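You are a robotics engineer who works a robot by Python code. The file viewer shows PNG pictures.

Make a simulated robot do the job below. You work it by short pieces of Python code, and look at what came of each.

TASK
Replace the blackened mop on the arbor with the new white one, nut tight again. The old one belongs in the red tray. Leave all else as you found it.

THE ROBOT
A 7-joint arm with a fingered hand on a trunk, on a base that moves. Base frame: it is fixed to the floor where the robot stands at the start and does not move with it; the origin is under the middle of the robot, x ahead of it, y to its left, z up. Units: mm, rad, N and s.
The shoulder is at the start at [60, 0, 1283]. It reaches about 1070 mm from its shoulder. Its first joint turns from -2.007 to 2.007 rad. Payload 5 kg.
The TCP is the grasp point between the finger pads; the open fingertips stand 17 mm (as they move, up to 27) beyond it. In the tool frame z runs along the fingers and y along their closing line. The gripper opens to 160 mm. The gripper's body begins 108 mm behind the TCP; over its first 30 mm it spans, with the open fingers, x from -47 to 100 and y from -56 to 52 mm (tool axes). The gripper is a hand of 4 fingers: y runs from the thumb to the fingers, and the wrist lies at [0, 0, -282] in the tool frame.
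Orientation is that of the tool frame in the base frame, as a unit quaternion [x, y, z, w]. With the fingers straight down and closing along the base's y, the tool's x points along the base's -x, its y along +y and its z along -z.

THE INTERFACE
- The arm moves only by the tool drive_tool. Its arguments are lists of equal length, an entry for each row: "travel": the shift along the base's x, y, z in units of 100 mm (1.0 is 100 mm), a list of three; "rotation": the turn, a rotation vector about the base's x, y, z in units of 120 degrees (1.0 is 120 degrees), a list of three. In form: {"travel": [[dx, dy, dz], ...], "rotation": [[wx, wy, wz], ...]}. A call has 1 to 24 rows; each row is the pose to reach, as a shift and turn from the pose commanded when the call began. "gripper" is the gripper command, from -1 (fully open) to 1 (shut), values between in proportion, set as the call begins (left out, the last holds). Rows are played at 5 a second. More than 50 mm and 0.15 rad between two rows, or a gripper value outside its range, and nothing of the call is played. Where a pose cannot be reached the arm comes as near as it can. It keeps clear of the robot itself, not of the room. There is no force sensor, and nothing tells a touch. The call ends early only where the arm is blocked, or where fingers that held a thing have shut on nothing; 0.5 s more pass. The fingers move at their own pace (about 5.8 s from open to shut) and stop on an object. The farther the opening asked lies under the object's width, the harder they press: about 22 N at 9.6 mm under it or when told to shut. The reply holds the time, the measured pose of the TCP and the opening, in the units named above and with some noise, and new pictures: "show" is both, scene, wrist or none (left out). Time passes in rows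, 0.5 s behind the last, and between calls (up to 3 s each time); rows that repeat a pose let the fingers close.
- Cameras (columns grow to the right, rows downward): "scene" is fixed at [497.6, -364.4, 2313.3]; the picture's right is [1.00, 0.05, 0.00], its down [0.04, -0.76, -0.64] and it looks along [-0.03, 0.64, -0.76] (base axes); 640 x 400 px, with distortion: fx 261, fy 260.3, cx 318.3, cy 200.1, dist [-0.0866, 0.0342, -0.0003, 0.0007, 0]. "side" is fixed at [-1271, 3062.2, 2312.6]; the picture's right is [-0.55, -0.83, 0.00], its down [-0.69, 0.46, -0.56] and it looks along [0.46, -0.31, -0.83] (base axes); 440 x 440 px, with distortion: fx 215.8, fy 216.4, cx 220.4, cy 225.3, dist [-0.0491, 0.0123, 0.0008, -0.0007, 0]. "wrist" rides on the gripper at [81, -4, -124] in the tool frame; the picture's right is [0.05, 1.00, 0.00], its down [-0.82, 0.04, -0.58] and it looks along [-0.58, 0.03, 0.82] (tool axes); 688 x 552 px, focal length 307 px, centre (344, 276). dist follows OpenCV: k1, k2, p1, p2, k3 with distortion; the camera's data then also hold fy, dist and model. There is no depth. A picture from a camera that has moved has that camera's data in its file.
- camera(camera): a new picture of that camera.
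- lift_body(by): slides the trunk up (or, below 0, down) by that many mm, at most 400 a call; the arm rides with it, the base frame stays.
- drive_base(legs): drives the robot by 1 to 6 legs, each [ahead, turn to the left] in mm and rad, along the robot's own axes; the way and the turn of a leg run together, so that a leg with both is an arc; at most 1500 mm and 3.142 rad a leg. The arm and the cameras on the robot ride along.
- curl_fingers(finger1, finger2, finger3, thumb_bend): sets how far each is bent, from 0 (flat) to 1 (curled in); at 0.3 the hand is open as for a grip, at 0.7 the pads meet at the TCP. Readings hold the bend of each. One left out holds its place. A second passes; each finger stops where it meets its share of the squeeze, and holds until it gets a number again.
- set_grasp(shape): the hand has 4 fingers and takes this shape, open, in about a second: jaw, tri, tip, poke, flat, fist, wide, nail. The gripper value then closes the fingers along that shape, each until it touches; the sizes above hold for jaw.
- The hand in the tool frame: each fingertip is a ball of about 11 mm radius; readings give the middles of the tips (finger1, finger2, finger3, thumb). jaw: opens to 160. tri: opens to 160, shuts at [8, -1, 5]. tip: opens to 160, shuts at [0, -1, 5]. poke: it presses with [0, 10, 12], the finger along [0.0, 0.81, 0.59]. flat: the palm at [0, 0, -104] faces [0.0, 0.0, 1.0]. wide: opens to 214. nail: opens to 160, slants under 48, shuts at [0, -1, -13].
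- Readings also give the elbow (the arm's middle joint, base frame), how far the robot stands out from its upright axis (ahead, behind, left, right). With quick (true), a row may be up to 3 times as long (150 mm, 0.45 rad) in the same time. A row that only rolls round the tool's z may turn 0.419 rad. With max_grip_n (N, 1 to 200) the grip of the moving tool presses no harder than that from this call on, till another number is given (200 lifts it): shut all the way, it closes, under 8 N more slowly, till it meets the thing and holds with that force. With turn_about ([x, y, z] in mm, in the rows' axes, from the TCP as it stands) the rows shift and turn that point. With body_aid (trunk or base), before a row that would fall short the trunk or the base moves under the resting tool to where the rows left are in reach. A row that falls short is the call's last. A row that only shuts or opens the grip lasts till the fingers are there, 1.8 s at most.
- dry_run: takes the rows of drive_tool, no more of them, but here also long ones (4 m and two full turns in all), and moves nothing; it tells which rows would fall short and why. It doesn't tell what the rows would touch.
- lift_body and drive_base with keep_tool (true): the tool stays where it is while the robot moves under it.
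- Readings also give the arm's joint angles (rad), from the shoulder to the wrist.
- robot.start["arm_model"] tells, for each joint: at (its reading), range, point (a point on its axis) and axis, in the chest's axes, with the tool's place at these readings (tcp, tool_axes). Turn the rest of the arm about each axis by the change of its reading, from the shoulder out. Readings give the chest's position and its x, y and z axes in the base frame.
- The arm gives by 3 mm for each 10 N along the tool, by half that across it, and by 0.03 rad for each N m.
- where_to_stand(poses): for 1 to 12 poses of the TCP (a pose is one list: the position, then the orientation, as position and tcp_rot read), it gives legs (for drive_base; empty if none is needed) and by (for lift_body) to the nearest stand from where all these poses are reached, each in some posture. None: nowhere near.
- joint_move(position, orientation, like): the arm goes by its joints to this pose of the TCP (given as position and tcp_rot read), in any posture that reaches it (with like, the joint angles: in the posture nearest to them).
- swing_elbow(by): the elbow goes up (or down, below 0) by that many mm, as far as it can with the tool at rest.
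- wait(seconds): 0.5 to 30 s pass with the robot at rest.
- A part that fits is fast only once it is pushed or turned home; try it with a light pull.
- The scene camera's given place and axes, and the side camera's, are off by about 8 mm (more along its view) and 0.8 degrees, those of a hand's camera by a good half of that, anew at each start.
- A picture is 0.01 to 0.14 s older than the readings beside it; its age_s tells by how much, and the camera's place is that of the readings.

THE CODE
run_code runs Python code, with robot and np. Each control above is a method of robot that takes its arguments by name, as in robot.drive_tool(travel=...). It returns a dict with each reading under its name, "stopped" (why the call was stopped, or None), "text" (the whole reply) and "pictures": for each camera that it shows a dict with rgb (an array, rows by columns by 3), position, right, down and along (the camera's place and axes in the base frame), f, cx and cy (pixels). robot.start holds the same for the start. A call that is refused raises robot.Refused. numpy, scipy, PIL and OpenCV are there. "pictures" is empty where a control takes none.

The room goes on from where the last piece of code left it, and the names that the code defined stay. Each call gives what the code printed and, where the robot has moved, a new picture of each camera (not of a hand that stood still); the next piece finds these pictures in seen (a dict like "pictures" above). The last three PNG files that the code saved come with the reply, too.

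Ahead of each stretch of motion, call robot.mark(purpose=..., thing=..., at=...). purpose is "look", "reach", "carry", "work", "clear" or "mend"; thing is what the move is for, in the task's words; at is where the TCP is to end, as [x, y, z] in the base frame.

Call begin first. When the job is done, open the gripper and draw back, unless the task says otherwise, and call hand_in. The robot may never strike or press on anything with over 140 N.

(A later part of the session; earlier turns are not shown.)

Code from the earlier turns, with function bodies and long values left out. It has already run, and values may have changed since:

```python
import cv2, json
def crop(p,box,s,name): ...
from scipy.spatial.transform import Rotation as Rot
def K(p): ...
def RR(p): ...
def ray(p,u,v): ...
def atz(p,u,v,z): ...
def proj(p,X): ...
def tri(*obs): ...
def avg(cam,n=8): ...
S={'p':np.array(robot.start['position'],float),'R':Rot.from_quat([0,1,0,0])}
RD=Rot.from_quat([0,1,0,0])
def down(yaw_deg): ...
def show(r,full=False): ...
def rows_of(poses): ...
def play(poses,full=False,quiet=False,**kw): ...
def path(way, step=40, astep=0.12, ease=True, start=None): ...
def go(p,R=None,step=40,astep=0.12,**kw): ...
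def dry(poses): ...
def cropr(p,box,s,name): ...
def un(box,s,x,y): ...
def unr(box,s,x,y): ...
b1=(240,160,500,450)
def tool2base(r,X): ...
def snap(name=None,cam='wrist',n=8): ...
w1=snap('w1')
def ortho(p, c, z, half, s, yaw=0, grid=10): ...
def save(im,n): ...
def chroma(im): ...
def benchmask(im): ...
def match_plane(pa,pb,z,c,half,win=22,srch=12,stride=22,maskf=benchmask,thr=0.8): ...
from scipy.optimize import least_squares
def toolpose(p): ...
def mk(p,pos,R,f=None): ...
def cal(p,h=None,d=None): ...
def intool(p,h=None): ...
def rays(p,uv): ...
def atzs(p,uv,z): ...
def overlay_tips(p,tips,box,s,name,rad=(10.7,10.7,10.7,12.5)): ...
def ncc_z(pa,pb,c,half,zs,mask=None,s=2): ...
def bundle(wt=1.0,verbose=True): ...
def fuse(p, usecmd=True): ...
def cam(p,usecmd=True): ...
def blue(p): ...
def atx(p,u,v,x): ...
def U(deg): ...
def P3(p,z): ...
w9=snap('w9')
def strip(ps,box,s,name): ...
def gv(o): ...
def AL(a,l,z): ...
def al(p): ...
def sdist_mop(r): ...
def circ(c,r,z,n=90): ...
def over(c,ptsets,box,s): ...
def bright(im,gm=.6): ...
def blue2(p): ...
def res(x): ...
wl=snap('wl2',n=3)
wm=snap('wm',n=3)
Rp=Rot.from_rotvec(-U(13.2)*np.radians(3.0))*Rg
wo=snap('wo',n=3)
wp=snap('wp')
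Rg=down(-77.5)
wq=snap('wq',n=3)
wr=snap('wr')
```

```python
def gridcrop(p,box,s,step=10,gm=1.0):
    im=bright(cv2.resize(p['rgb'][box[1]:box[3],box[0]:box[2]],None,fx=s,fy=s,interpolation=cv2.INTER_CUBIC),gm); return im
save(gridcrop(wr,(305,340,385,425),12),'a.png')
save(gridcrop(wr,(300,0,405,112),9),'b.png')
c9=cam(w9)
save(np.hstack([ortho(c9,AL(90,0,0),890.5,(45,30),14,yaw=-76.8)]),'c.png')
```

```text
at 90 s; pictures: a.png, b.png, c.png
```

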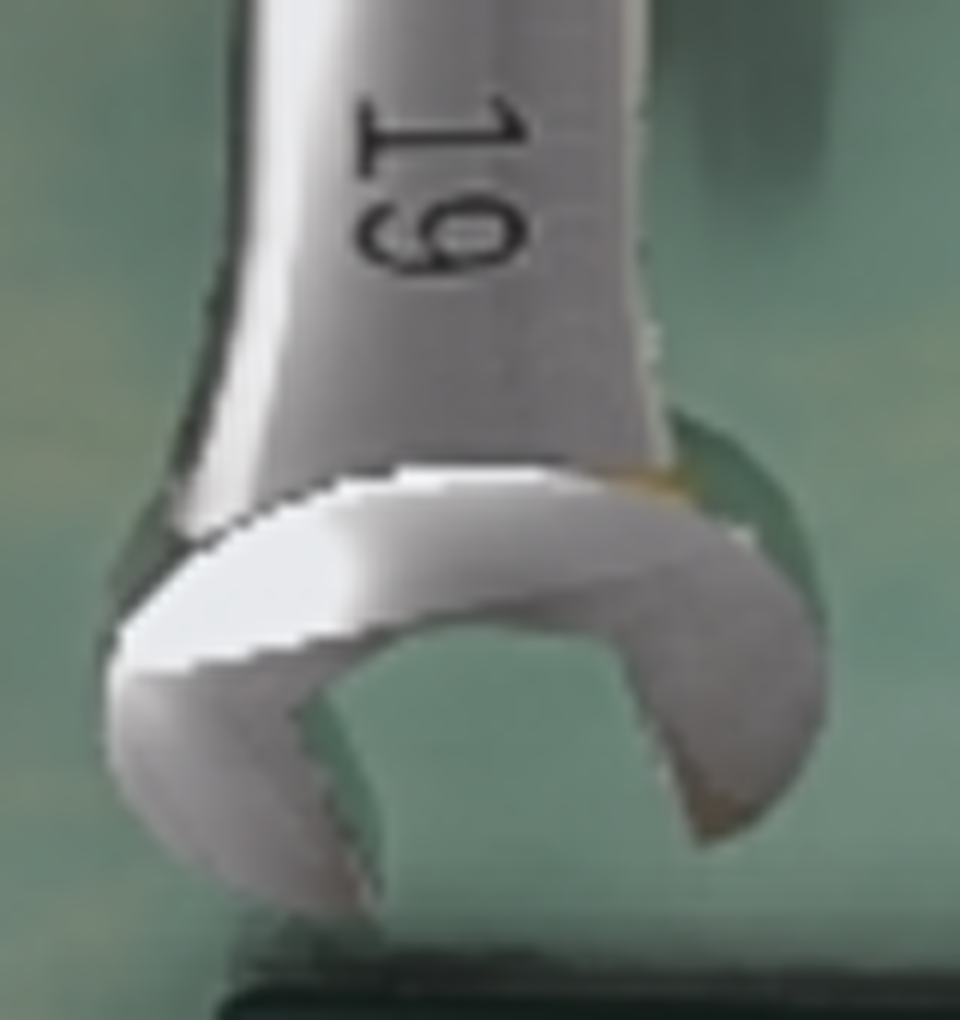

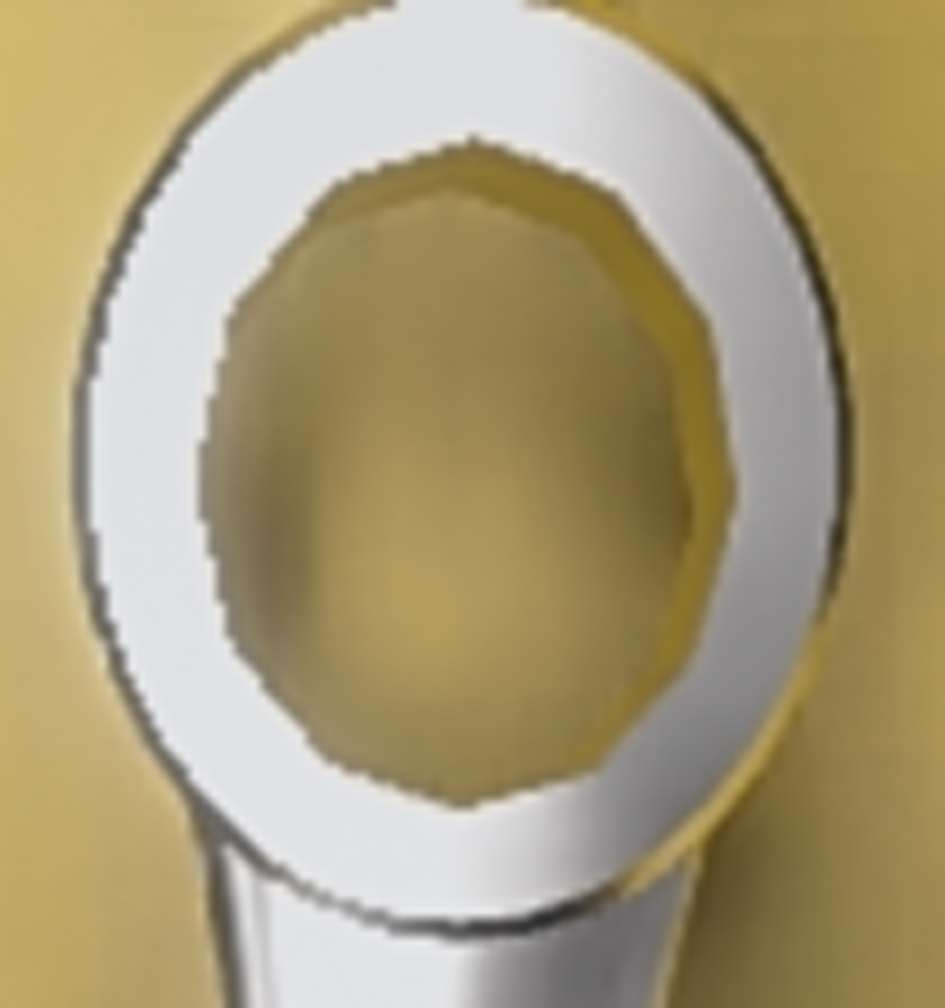

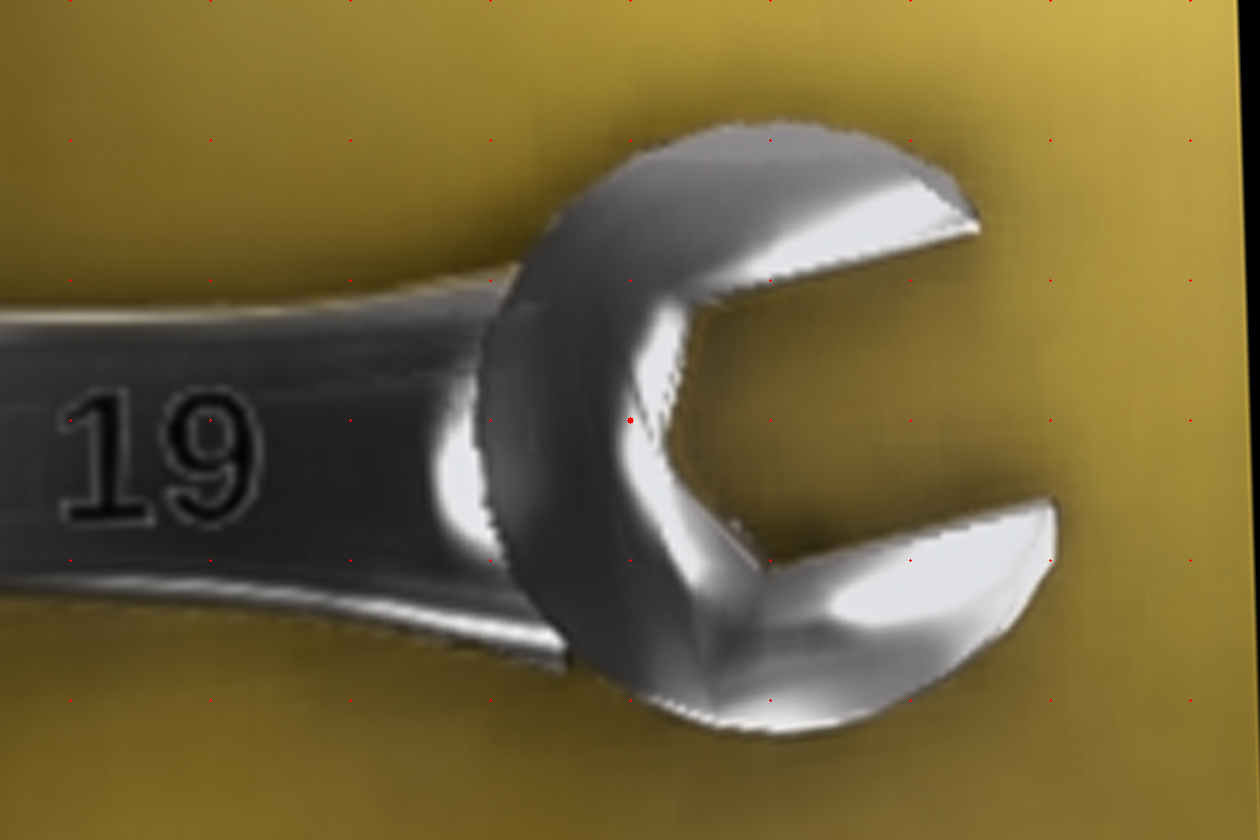

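```python
def gl(x,y,z): # g-frame flat coordinates -> spanner frame (origin ring centre, x to the jaw, z up)
    return Rot.from_euler('z',0.5,degrees=True).apply([x+98.7,y+1.0,z])
HT=3.5
JAW={'TA':gl(115,13.3,HT),'CA':gl(94.4,8.2,HT),'TH':gl(92.7,-2.5,HT),'CB':gl(100,-10.9,HT),'TB':gl(120.1,-5.6,HT),'one':gl(52.7,-7.2,2.7),'nine':gl(59.9,-1.1,2.7)}
JC=gl(103.0,0.15,0); JANG=14.8
print(JC)
def ringv(k,z,r=10.9): a=np.radians(180-30*k); return np.array([r*np.cos(a),r*np.sin(a),z])
bb=(300,0); ba=(305,340)
corr=[(ringv(k,4.8),un(bb,9,*e),1) for k,e in enumerate([(472,140),(617,192),(708,318),(737,487),(693,655),(597,770),(465,808),(328,757),(230,630),(199,460),(230,305),(335,183)])]
corr+=[(ringv(k,-4.8),un(bb,9,*e),1) for k,e in enumerate([(452,192),(585,238),(670,365),(692,520)])]
corr+=[(JAW[k],un(ba,12,*e),1.5) for k,e in dict(TA=(697,850),CA=(612,640),CB=(293,705),TB=(372,915),one=(366,137),nine=(480,230)).items()]
def fitsp(p,corr,x0=None):
    ct=intool(p); X=np.array([c[0] for c in corr]); uv=np.array([c[1] for c in corr]); w=np.array([c[2] for c in corr])[:,None]
    def pose(x): return x[:3],Rot.from_rotvec(x[3:])*RD
    def res(x):
        t,R=pose(x); return ((proj(ct,t+R.apply(X))-uv)*w).ravel()
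    s=least_squares(res,[85,0,12,0,0,0]); print('fit',s.x[:3],np.degrees(s.x[3:]),'rms',s.fun.std()); print(s.fun.reshape(-1,2)[-6:]); return pose(s.x)
ts,Rs=fitsp(wr,corr); print('jaw centre in tool',ts+Rs.apply(JC),'handle at tcp',ts+Rs.apply([ts[0],0,0]))
# nut from w1
c1=cam(w1); bn=(290,285)
def hexv(c,ang,z,k,af=19): a=np.radians(ang+60*k); r=af/np.sqrt(3); return np.array([c[0]+r*np.cos(a),c[1]+r*np.sin(a),z])
def res(x):
    c=x[:2];zb=x[2];zt=x[3];ang=x[4]
    P=[hexv(c,ang,zb,3),hexv(c,ang,zb,2),hexv(c,ang,zb,4),hexv(c,ang,zt,3),hexv(c,ang,zt,2),hexv(c,ang,zt,4),hexv(c,ang,zt,1)]
    uv=[un(bn,10,*e) for e in [(455,365),(568,410),(342,418),(455,447),(573,488),(341,498),(578,575)]]
    return (proj(c1,P)-uv).ravel()
s=least_squares(res,[705,0,1000,1010,8]); print(s.x,s.fun)
```

```text
[201.682   2.91    0.   ]
fit [82.134 -2.239 10.074] [ 4.666 -3.178 -0.759] rms 0.7982227416668254
[[-0.819  0.151]
 [ 1.089 -0.085]
 [ 0.24   1.619]
 [ 1.437  0.552]
 [-1.142 -1.191]
 [-1.158 -1.329]]
jaw centre in tool [-119.189    3.782   -0.749] handle at tcp [ 0.133 -0.968  5.57 ]
[ 699.746    0.457 1013.468 1022.585   13.853] [-0.103  0.122  0.293 -0.07   0.572 -0.004 -0.487 -0.3   -0.242 -0.049
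 -0.019 -0.183  0.017  0.499]
at 90 s; pictures: none, as the robot has not moved
```

```python
def sp_pose(jc,jaw_dir,pitch=0):
    # tool pose that puts the jaw centre at jc with the jaw's axis along jaw_dir, spanner level
    Rw=Rot.from_euler('z',jaw_dir-JANG,degrees=True)*Rot.from_euler('y',pitch,degrees=True); Rt=Rw*Rs.inv()
    return np.array(jc,float)-Rt.apply(ts+Rs.apply(JC)),Rt
A=sp_pose([648,28,1048],-52)
robot.mark(purpose='carry',thing='spanner to the nut',at=A[0].tolist())
r=play(path([(S['p']+[8,-30,75],S['R']),(S['p']+[22,-90,118],A[1]),A],step=30,astep=.08),full=True)
ws=snap('ws')
save(gridcrop(ws,(280,300,450,440),7),'a.png')
```

```text
t 92.3 stop None pos [ 597.3  135.5 1056.6] err [-1.576 -1.018  2.986] roterr(deg) [0.052 0.128 0.186] open 16.1
 joints [0.211, 0.606, 0.536, 1.833, -0.564, 0.848, -0.133] tips [[30.2, 16.6, 6.2], [-0.3, 16.7, 6.2], [-30.1, 17.2, 6.1], [-0.3, -19.8, 3.1]] bend [0.67, 0.67, 0.67, 0.65] elbow [306.4, -34.7, 1579.5] chest [0.5, -1.5, 1281.5]
at 92 s; pictures: scene, wrist, side, a.png
```

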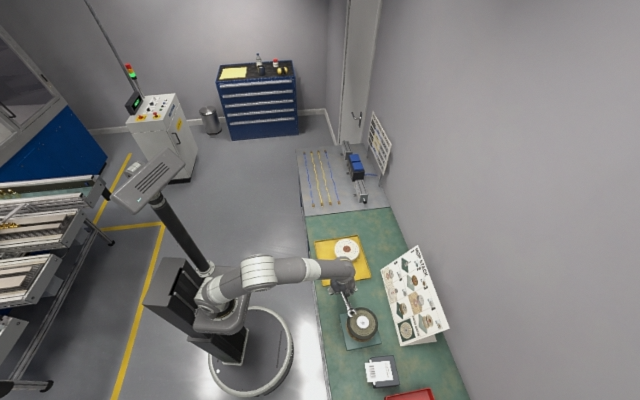

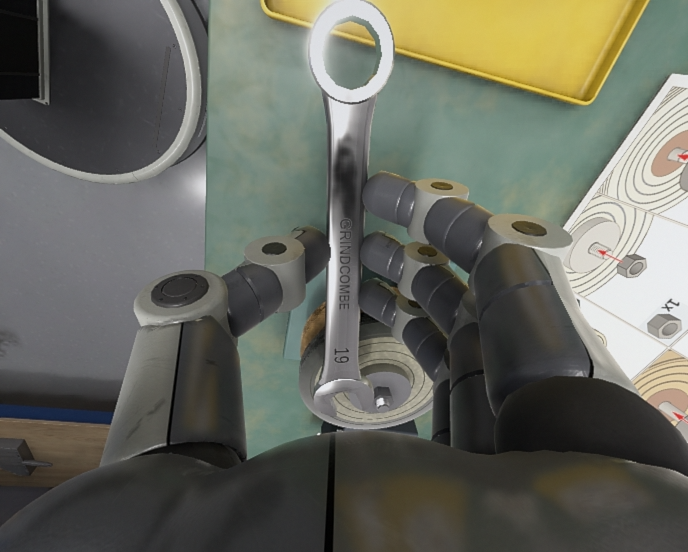

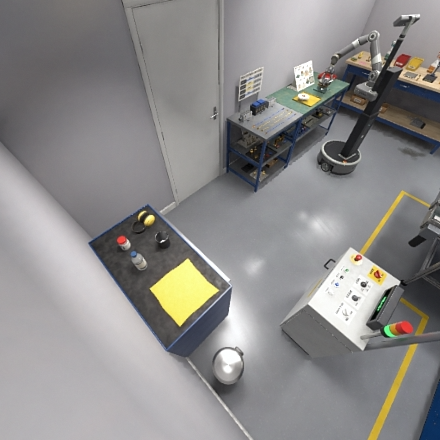

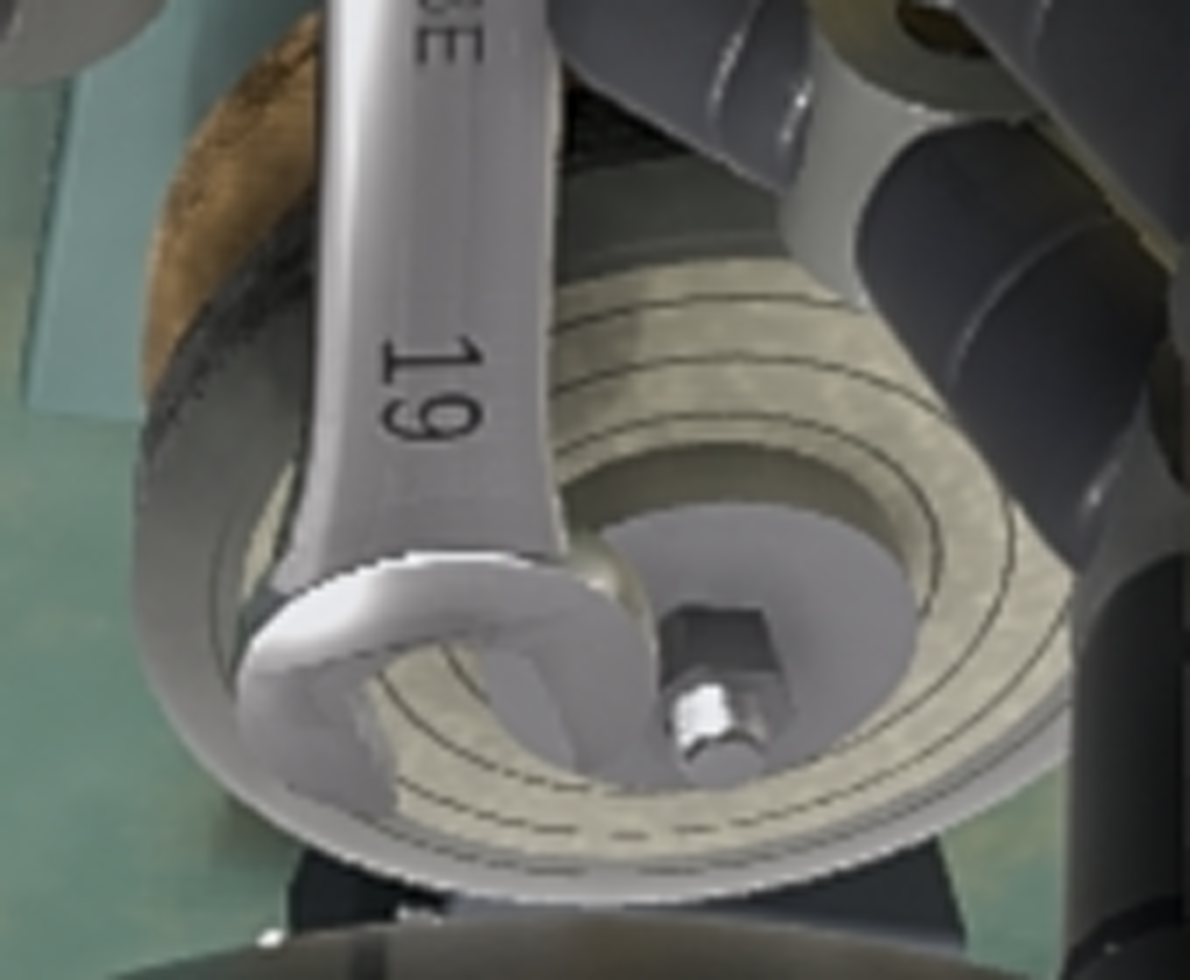

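```python
cs=cam(ws,False); bs=(280,300); print(toolpose(ws)[0],ws['cmd'][0])
O=[dict(c=c1,top=[un(bn,10,*e) for e in [(127,445),(180,310),(300,228),(460,199),(620,230),(740,310),(801,430),(755,572),(620,660),(465,687),(300,650),(170,560)]],
        bot=[un(bn,10,*e) for e in [(200,235),(320,150),(460,123),(600,150),(720,230)]],stud=un(bn,10,460,605),
        nb={3:un(bn,10,455,365),2:un(bn,10,568,410),4:un(bn,10,342,418)},nt={3:un(bn,10,455,447),2:un(bn,10,573,488),4:un(bn,10,341,498)}),
   dict(c=cs,top=[un(bs,7,*e) for e in [(620,523),(735,503),(850,530),(917,620),(870,712),(780,770),(640,795),(540,755)]],
        bot=[un(bs,7,*e) for e in [(600,468),(725,443),(830,468),(895,530)]],stud=un(bs,7,725,764),
        nb={2:un(bs,7,680,605),1:un(bs,7,765,608)},nt={2:un(bs,7,691,668),1:un(bs,7,779,673)})]
def res(x):
    c=x[:2];zf,zt,ang,rf,zm,zs=x[2:8];o=[]
    for d in O:
        o+=list(np.linalg.norm(atzs(d['c'],d['top'],zf)[:,:2]-c,axis=1)-rf)+list(np.linalg.norm(atzs(d['c'],d['bot'],zm)[:,:2]-c,axis=1)-rf)
        o+=list(atzs(d['c'],d['stud'],zs)[0,:2]-c)
        for key,z in (('nb',zf),('nt',zt)):
            for k,uv in d[key].items(): o+=list((atzs(d['c'],uv,z)[0]-hexv(c,ang,z,k))[:2])
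    return np.array(o)
s=least_squares(res,[703,1,1010,1019,13,30,998,1030]); print('cx cy zflange znut ang rf zmop zstud',s.x,s.fun.std()); AR=s.x.copy()
print('mop r',[np.linalg.norm(atz(c1,*unr(b1,4,*e),AR[6])[:2]-AR[:2]) for e in [(313,550),(993,560),(650,302),(650,808)]])
```

```text
[ 596.15   137.785 1056.133] [ 598.876  136.518 1053.614]
cx cy zflange znut ang rf zmop zstud [ 698.821    0.516 1013.928 1023.45    15.104   28.623 1004.31  1030.037] 0.4776189695207119
mop r [np.float64(73.68616639170926), np.float64(74.37369368606542), np.float64(71.43299867688492), np.float64(75.76319713741175)]
at 92 s; pictures: none, as the robot has not moved
```

```python
NC=P3(AR,0); JD=-45.5
A=sp_pose(NC-U(JD)*27+[0,0,1020],JD)
robot.mark(purpose='reach',thing='nut with the spanner',at=sp_pose(NC+[0,0,1019],JD)[0].tolist())
r=play(path([A],step=10,astep=.05),full=True)
wt=snap('wt'); print(toolpose(wt)[0],S['p'])
def seg(P,n=8):
    P=np.array(P); return np.concatenate([np.linspace(a,b,n) for a,b in zip(P,P[1:])])
def nutpts(c,ang,zb,zt): return np.concatenate([seg([hexv(c,ang,z,k) for k in range(7)],6) for z in (zb,zt)])
def jawpts(p,usecmd=False):
    pt,Rt=fuse(p,usecmd); X=seg([JAW[k] for k in('TA','CA','TH','CB','TB')]); return pt+Rt.apply(ts+Rs.apply(X))
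def stackpts(ang=None): return [circ(AR,AR[5],AR[2],60),nutpts(AR,AR[4] if ang is None else ang,AR[2],AR[3]),circ(AR,5,AR[7],16),circ(AR,74,AR[6])]
bx=(295,355,400,440)
save(np.vstack([over(cam(wt,False),stackpts()+[jawpts(wt)],bx,8),gridcrop(wt,bx,8)]),'a.png')
```

```text
t 93.8 stop None pos [ 619.   122.4 1026.1] err [0.197 0.366 0.486] roterr(deg) [-0.11  -0.158  0.322] open 16.0
 joints [0.241, 0.71, 0.548, 1.766, -0.632, 0.84, -0.241] tips [[30.7, 16.3, 6.0], [-0.3, 16.7, 6.2], [-30.1, 17.2, 6.1], [-0.2, -20.0, 4.1]] bend [0.67, 0.67, 0.67, 0.65] elbow [334.8, -46.3, 1554.3] chest [0.1, -1.1, 1281.7]
[ 618.818  124.287 1026.576] [ 618.803  122.034 1025.614]
at 94 s; pictures: scene, wrist, side, a.png
```

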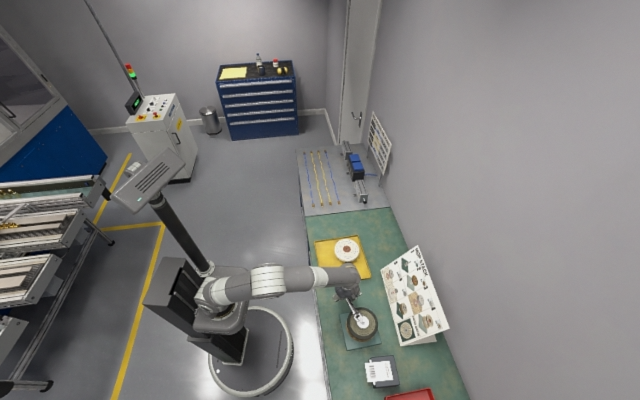

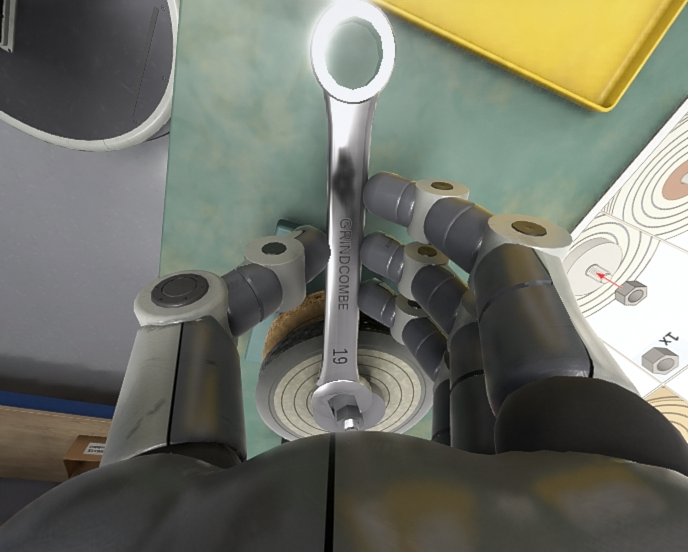

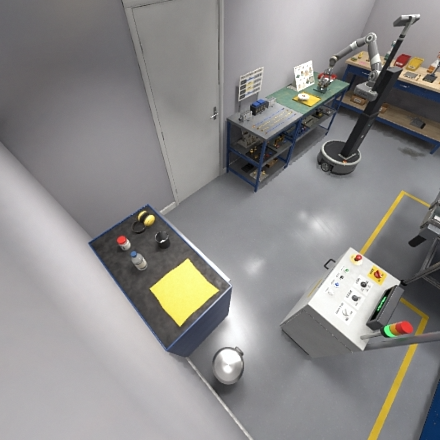

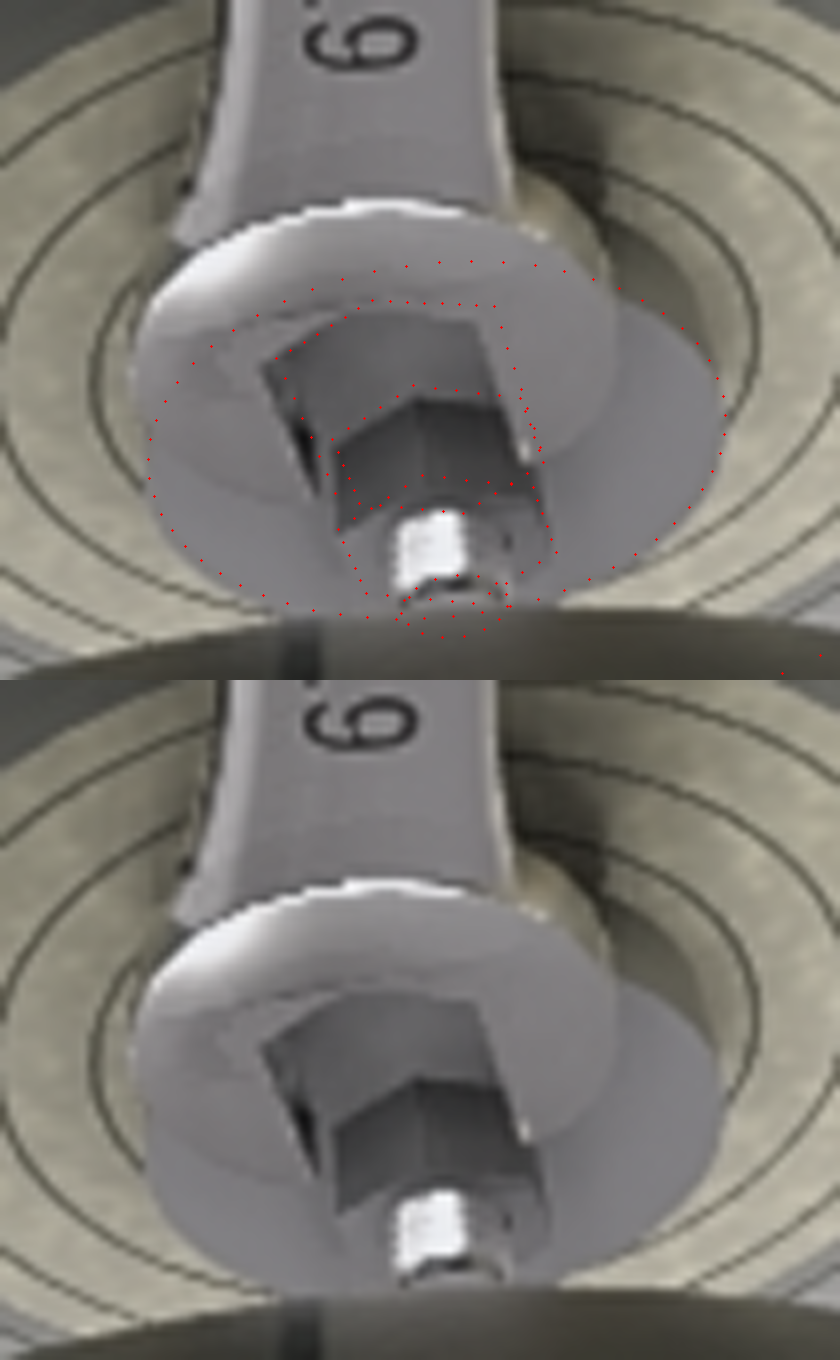

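```python
def shift(pa,pb,box,srch=8,up=4):
    def prep(p):
        g_=cv2.cvtColor(p['rgb'],cv2.COLOR_RGB2GRAY).astype(np.float32); return g_-cv2.GaussianBlur(g_,(0,0),2.0)
    a,b=prep(pa),prep(pb); x0,y0,x1,y1=box
    T=cv2.resize(a[y0:y1,x0:x1],None,fx=up,fy=up,interpolation=cv2.INTER_CUBIC); ys=max(0,y0-srch)
    I=cv2.resize(b[ys:y1+srch,x0-srch:x1+srch],None,fx=up,fy=up,interpolation=cv2.INTER_CUBIC)
    _,v,_,(i,j)=cv2.minMaxLoc(cv2.matchTemplate(I,T,cv2.TM_CCOEFF_NORMED)); return np.array([i/up-srch,j/up+ys-y0]),round(v,2)
def track(pa,pb,srch=8):
    for nm,b in (('ring',(320,60,385,108)),('text',(337,265,352,312)),('19',(332,345,352,366))): print('  ',nm,shift(pa,pb,b,srch))
track(wr,ws); track(wr,wt)
ctw=cam(wt,False)
def jf(P): d=np.array(P)-NC; return np.array([d@U(JD),d@U(JD+90),P[2]])
jp=jawpts(wt); print('model jaw z',jp[:,2].mean(),[jf(jp[i]) for i in (0,8,24,-1)])
for z in (1022,1024,1026):
    print(z,{k:jf(atz(ctw,*un(bx,8,*e),z))[:2] for k,e in dict(TA=(527,462),CA=(478,320),CB=(262,367),TB=(320,505)).items()})
print('nut bottom',[jf(atz(ctw,*un(bx,8,*e),AR[2]))[:2] for e in [(418,398),(334,448)]],'top',[jf(atz(ctw,*un(bx,8,*e),AR[3]))[:2] for e in [(425,488),(338,532),(537,490)]])
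save(np.hstack([ortho(ctw,NC-U(JD)*10,z,(35,35),10,yaw=JD) for z in (1014,1023.5)]),'a.png')
```

```text
ring (array([0., 0.]), 0.78)
   text (array([0., 0.]), 0.97)
   19 (array([0., 0.]), 0.96)
   ring (array([ 1.75, -0.25]), 0.74)
   text (array([-0.75,  0.  ]), 0.92)
   19 (array([-1.5,  1. ]), 0.93)
model jaw z 1024.4338817136093 [array([ -12.882,   11.486, 1024.49 ]), array([ -34.104,   11.517, 1024.442]), array([ -33.287,   -8.371, 1024.407]), array([ -12.502,   -8.087, 1024.455])]
1022 {'TA': array([-7.367,  9.443]), 'CA': array([-29.398,   9.37 ]), 'CB': array([-29.314, -10.652]), 'TB': array([ -7.476, -10.692])}
1024 {'TA': array([-10.37 ,   9.797]), 'CA': array([-32.088,   9.725]), 'CB': array([-32.005, -10.012]), 'TB': array([-10.478, -10.051])}
1026 {'TA': array([-13.374,  10.151]), 'CA': array([-34.777,  10.08 ]), 'CB': array([-34.696,  -9.372]), 'TB': array([-13.48,  -9.41])}
nut bottom [array([-8.873, -0.103]), array([-3.934, -9.725])] top [array([-8.87, -0.26]), array([-4.939, -9.637]), array([-4.957,  9.745])]
at 94 s; pictures: a.png
```

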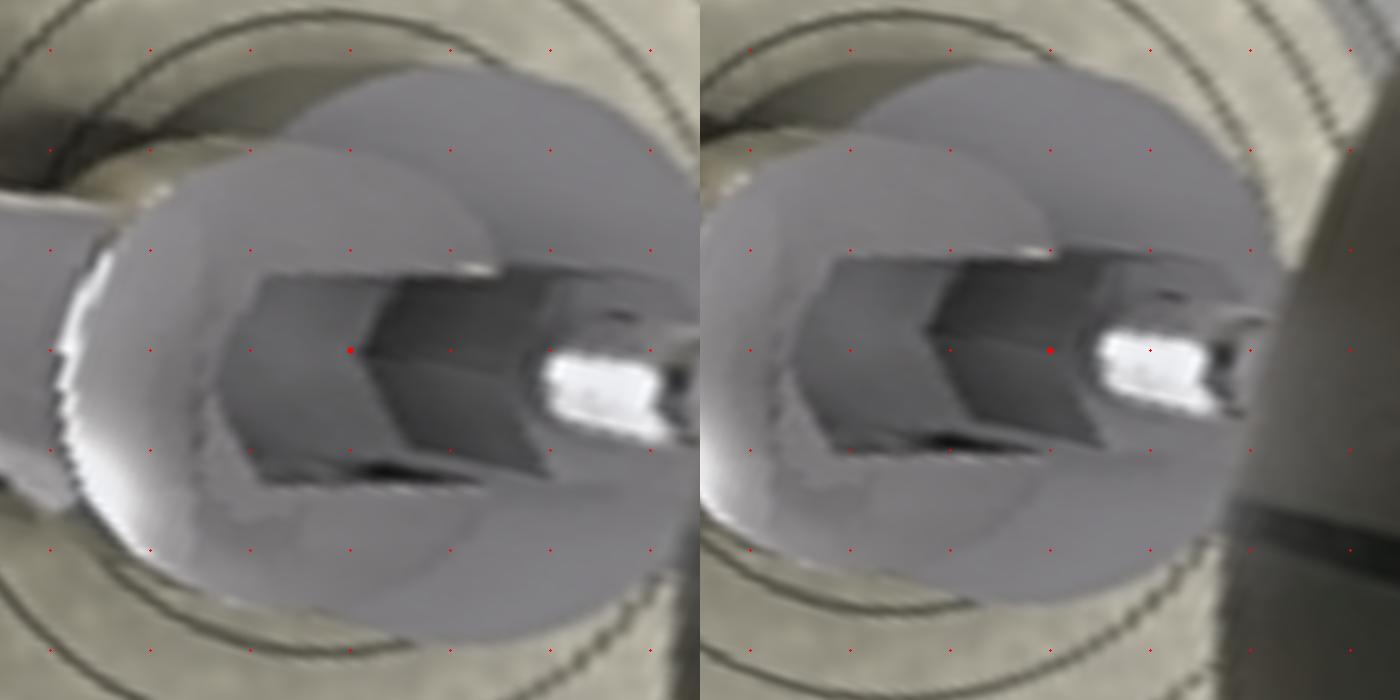

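```python
r=go(S['p']+U(JD)*26.5+[0,0,-0.7],step=5,full=True)
wu=snap('wu'); print(toolpose(wu)[0],S['p']); track(wr,wu)
save(np.vstack([over(cam(wu,False),stackpts()+[jawpts(wu)],bx,8),gridcrop(wu,bx,8)]),'a.png')
save(np.hstack([ortho(cam(wu,False),NC,z,(35,35),10,yaw=JD) for z in (1014,1023.5)]),'b.png')
```

```text
t 95.6 stop None pos [ 632.9  109.1 1024.7] err [-4.477  5.968 -0.214] roterr(deg) [0.217 0.167 0.6  ] open 16.0
 joints [0.265, 0.738, 0.548, 1.721, -0.63, 0.871, -0.3] tips [[29.6, 15.8, 5.8], [-0.3, 16.7, 6.2], [-30.0, 16.2, 5.0], [0.1, -21.0, 3.3]] bend [0.67, 0.67, 0.67, 0.65] elbow [339.7, -51.3, 1545.7] chest [-0.7, 1.6, 1281.6]
[ 633.442  108.834 1023.736] [ 637.377  103.132 1024.914]
   ring (array([ 7.75, -5.5 ]), 0.09)
   text (array([-1.75,  3.25]), 0.32)
   19 (array([-3.  ,  0.25]), 0.31)
at 96 s; pictures: scene, wrist, side, a.png, b.png
```

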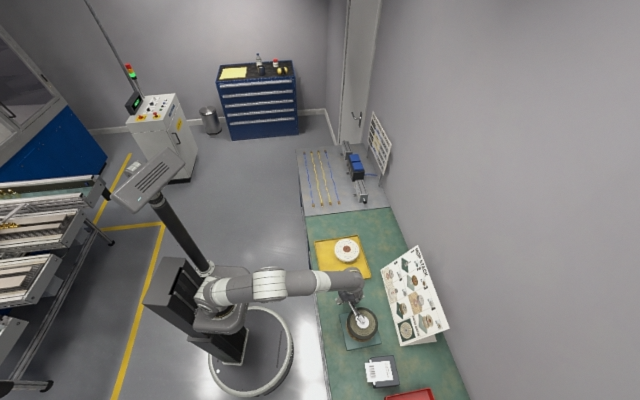

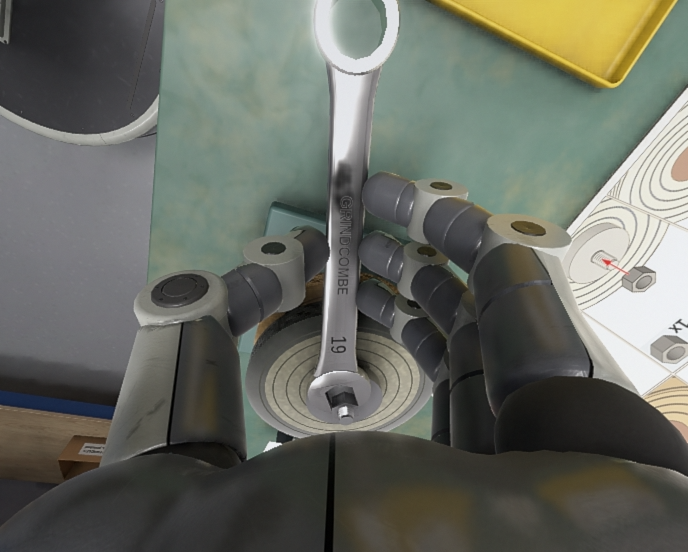

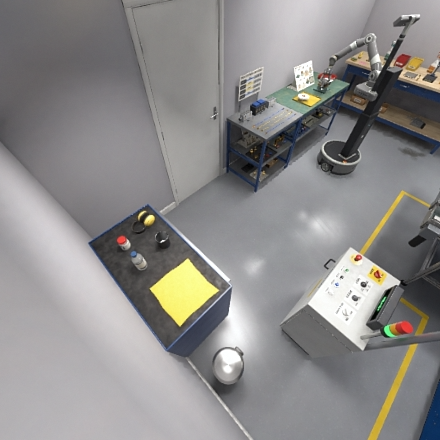

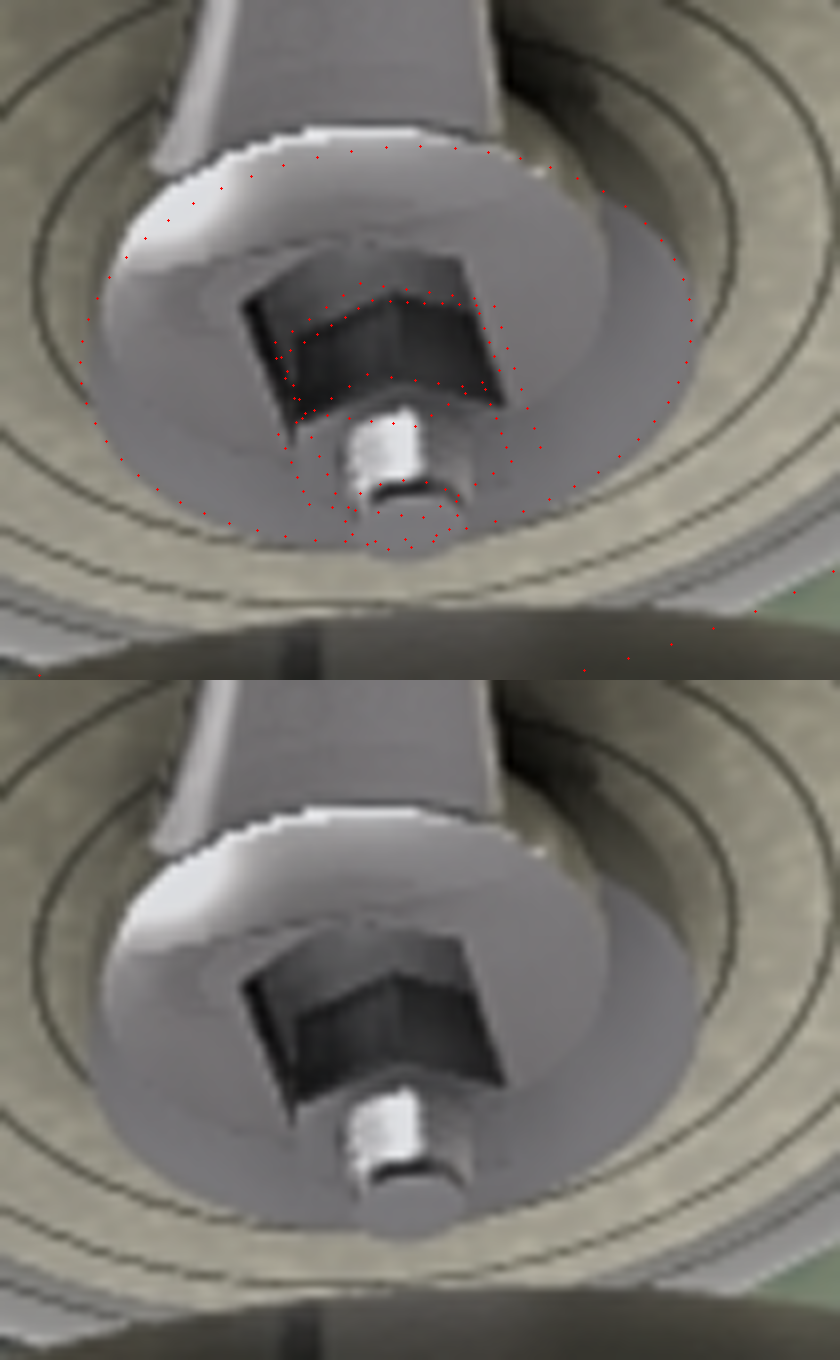

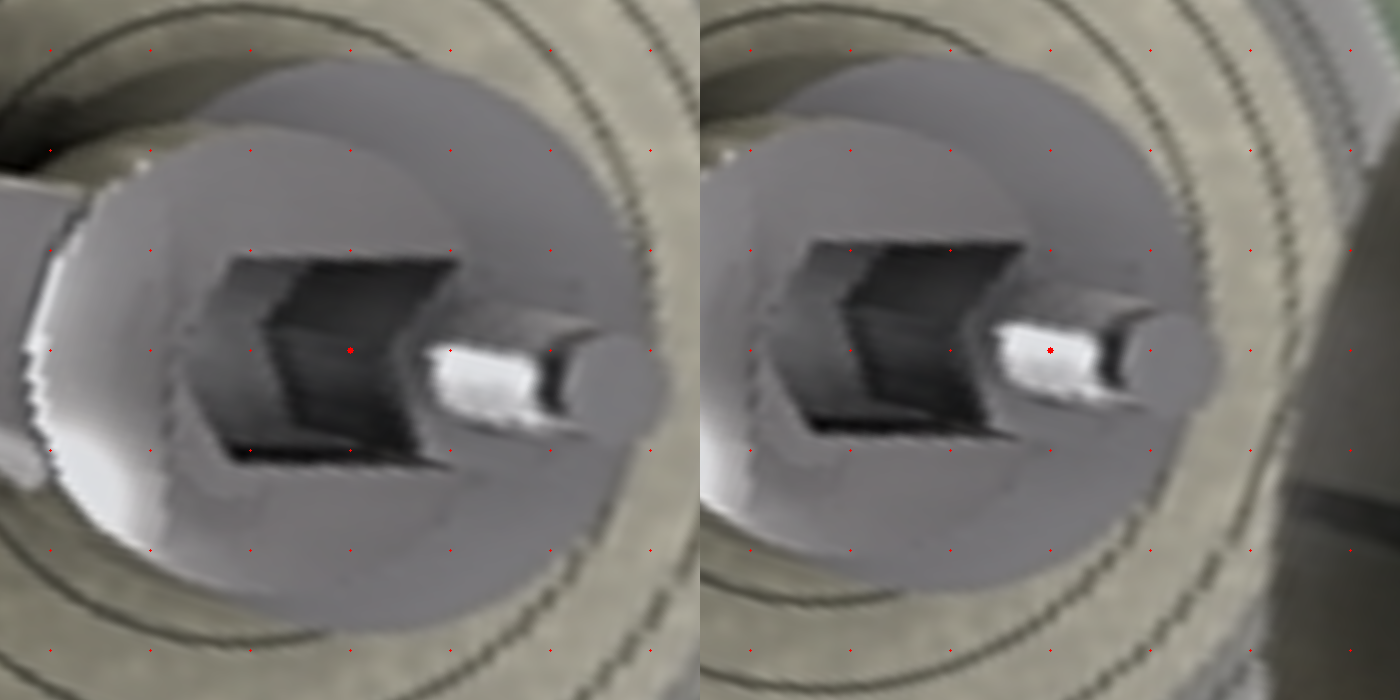

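```python
robot.mark(purpose='mend',thing='nut with the spanner',at=(S['p']+[0,0,2]).tolist())
p0=S['p'].copy()
r=play([(p0-U(JD)*5,S['R']),(p0-U(JD)*8.5+[0,0,1],S['R']),(p0-U(JD)*8.5+[0,0,2.3],S['R'])],full=True)
wv=snap('wv'); print(toolpose(wv)[0],S['p']); track(wu,wv)
save(gridcrop(wv,(300,330,385,430),11),'a.png')
save(gridcrop(wv,(300,0,405,112),9),'b.png')
save(np.hstack([ortho(cam(wv,False),NC,z,(35,35),10,yaw=JD) for z in (1014,1023.5)]),'c.png')
```

```text
t 96.5 stop None pos [ 629.5  108.6 1027.4] err [-1.92  -0.595  0.186] roterr(deg) [ 0.1   -0.025  0.49 ] open 15.9
 joints [0.264, 0.723, 0.546, 1.735, -0.628, 0.864, -0.29] tips [[29.6, 15.8, 5.8], [-0.3, 16.7, 6.2], [-29.8, 16.9, 6.0], [0.1, -21.0, 3.3]] bend [0.68, 0.67, 0.67, 0.65] elbow [336.3, -53.9, 1548.6] chest [-0.3, 1.9, 1281.6]
[ 630.369  108.927 1025.954] [ 631.42   109.195 1027.214]
   ring (array([-3.25,  1.75]), 0.86)
   text (array([0.75, 0.5 ]), 0.94)
   19 (array([ 2.  , -0.75]), 0.97)
at 96 s; pictures: scene, wrist, side, a.png, b.png, c.png
```

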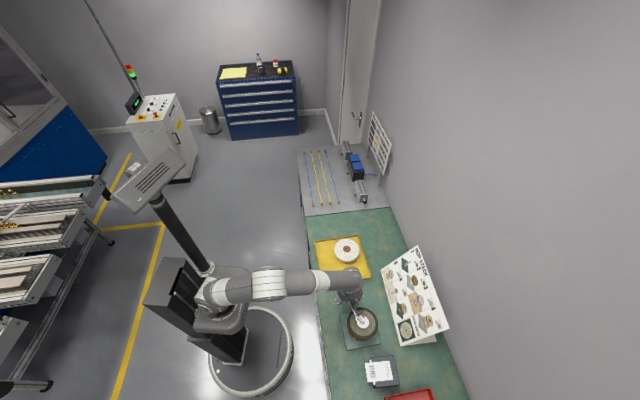

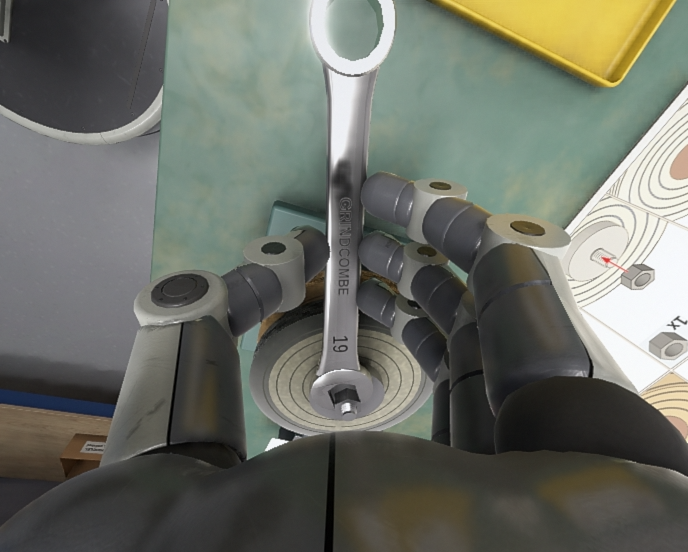

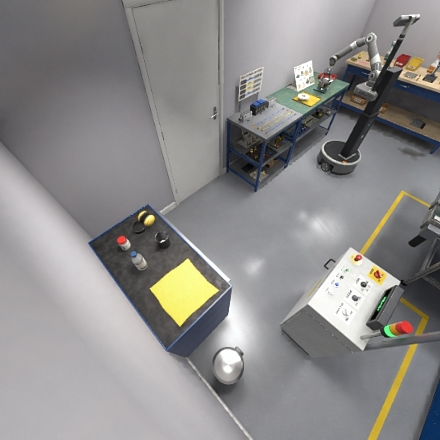

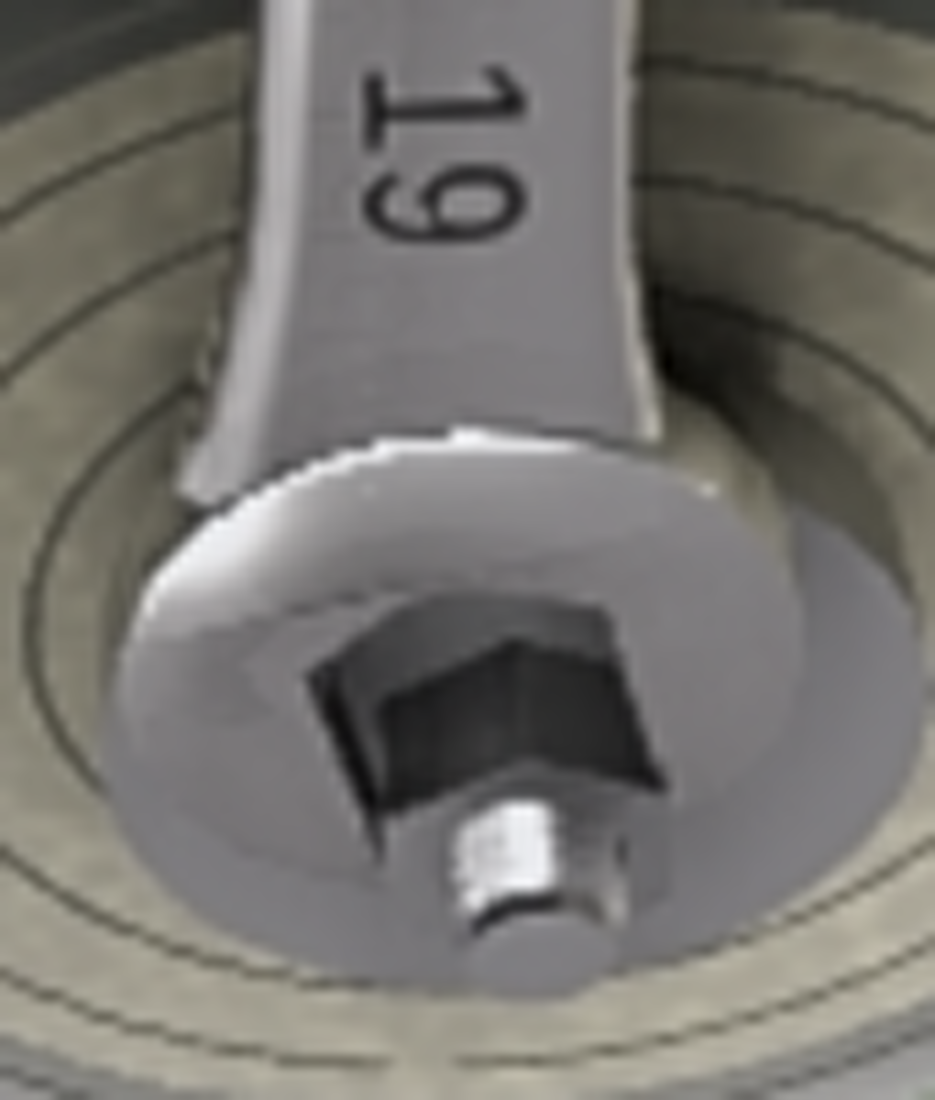

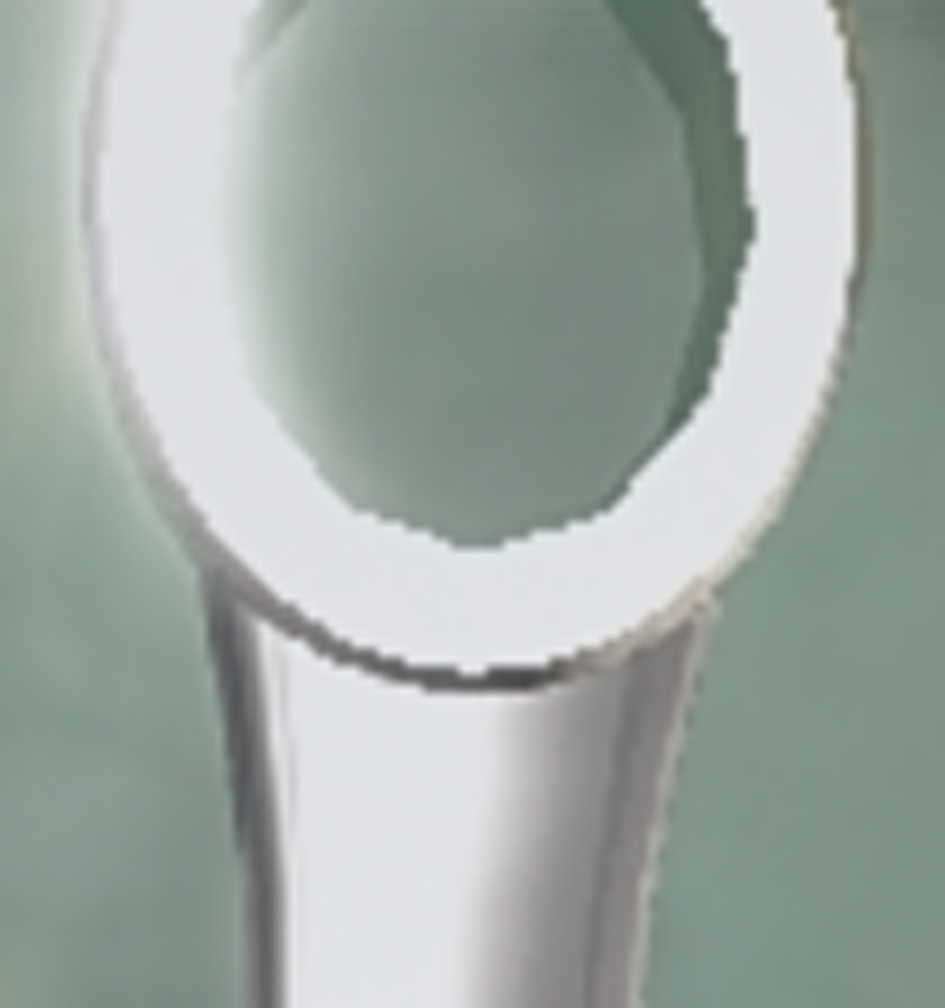

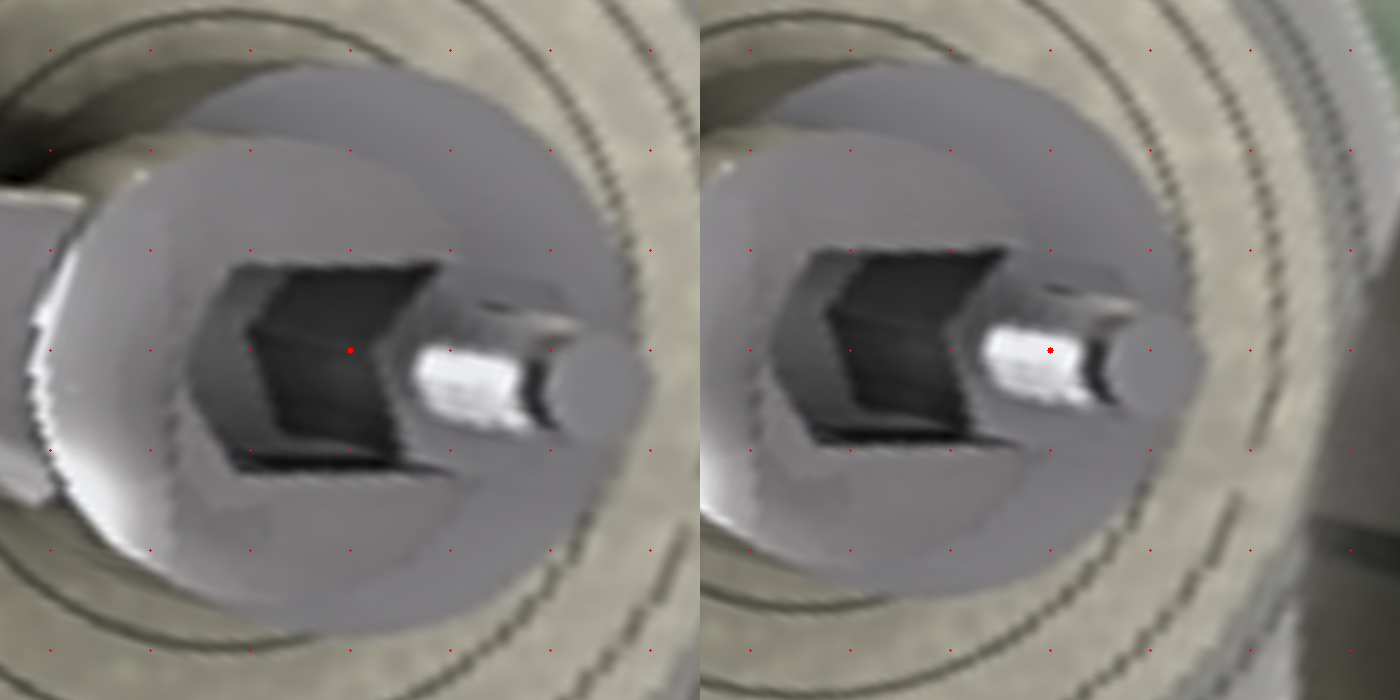

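```python
r=go(S['p']+U(JD)*7,step=3.5,full=True)
ww=snap('ww'); print(toolpose(ww)[0],S['p']); track(wv,ww)
save(np.hstack([ortho(cam(ww,False),NC,z,(35,35),10,yaw=JD) for z in (1014,1023.5)]),'c.png')
```

```text
t 97.2 stop None pos [ 632.3  109.3 1026.8] err [-4.026  5.098 -0.414] roterr(deg) [0.217 0.161 0.699] open 15.9
 joints [0.265, 0.73, 0.548, 1.723, -0.627, 0.873, -0.3] tips [[29.6, 15.8, 5.8], [-0.3, 16.7, 6.2], [-30.3, 16.3, 5.8], [0.1, -21.0, 3.3]] bend [0.68, 0.67, 0.67, 0.65] elbow [338.6, -52.4, 1549.5] chest [-0.9, 1.3, 1281.3]
[ 631.752  109.256 1026.826] [ 636.326  104.202 1027.214]
   ring (array([ 2.5, -1.5]), 0.86)
   text (array([-0.75, -0.75]), 0.96)
   19 (array([-1.75, -0.5 ]), 0.96)
at 97 s; pictures: scene, wrist, side, c.png
```

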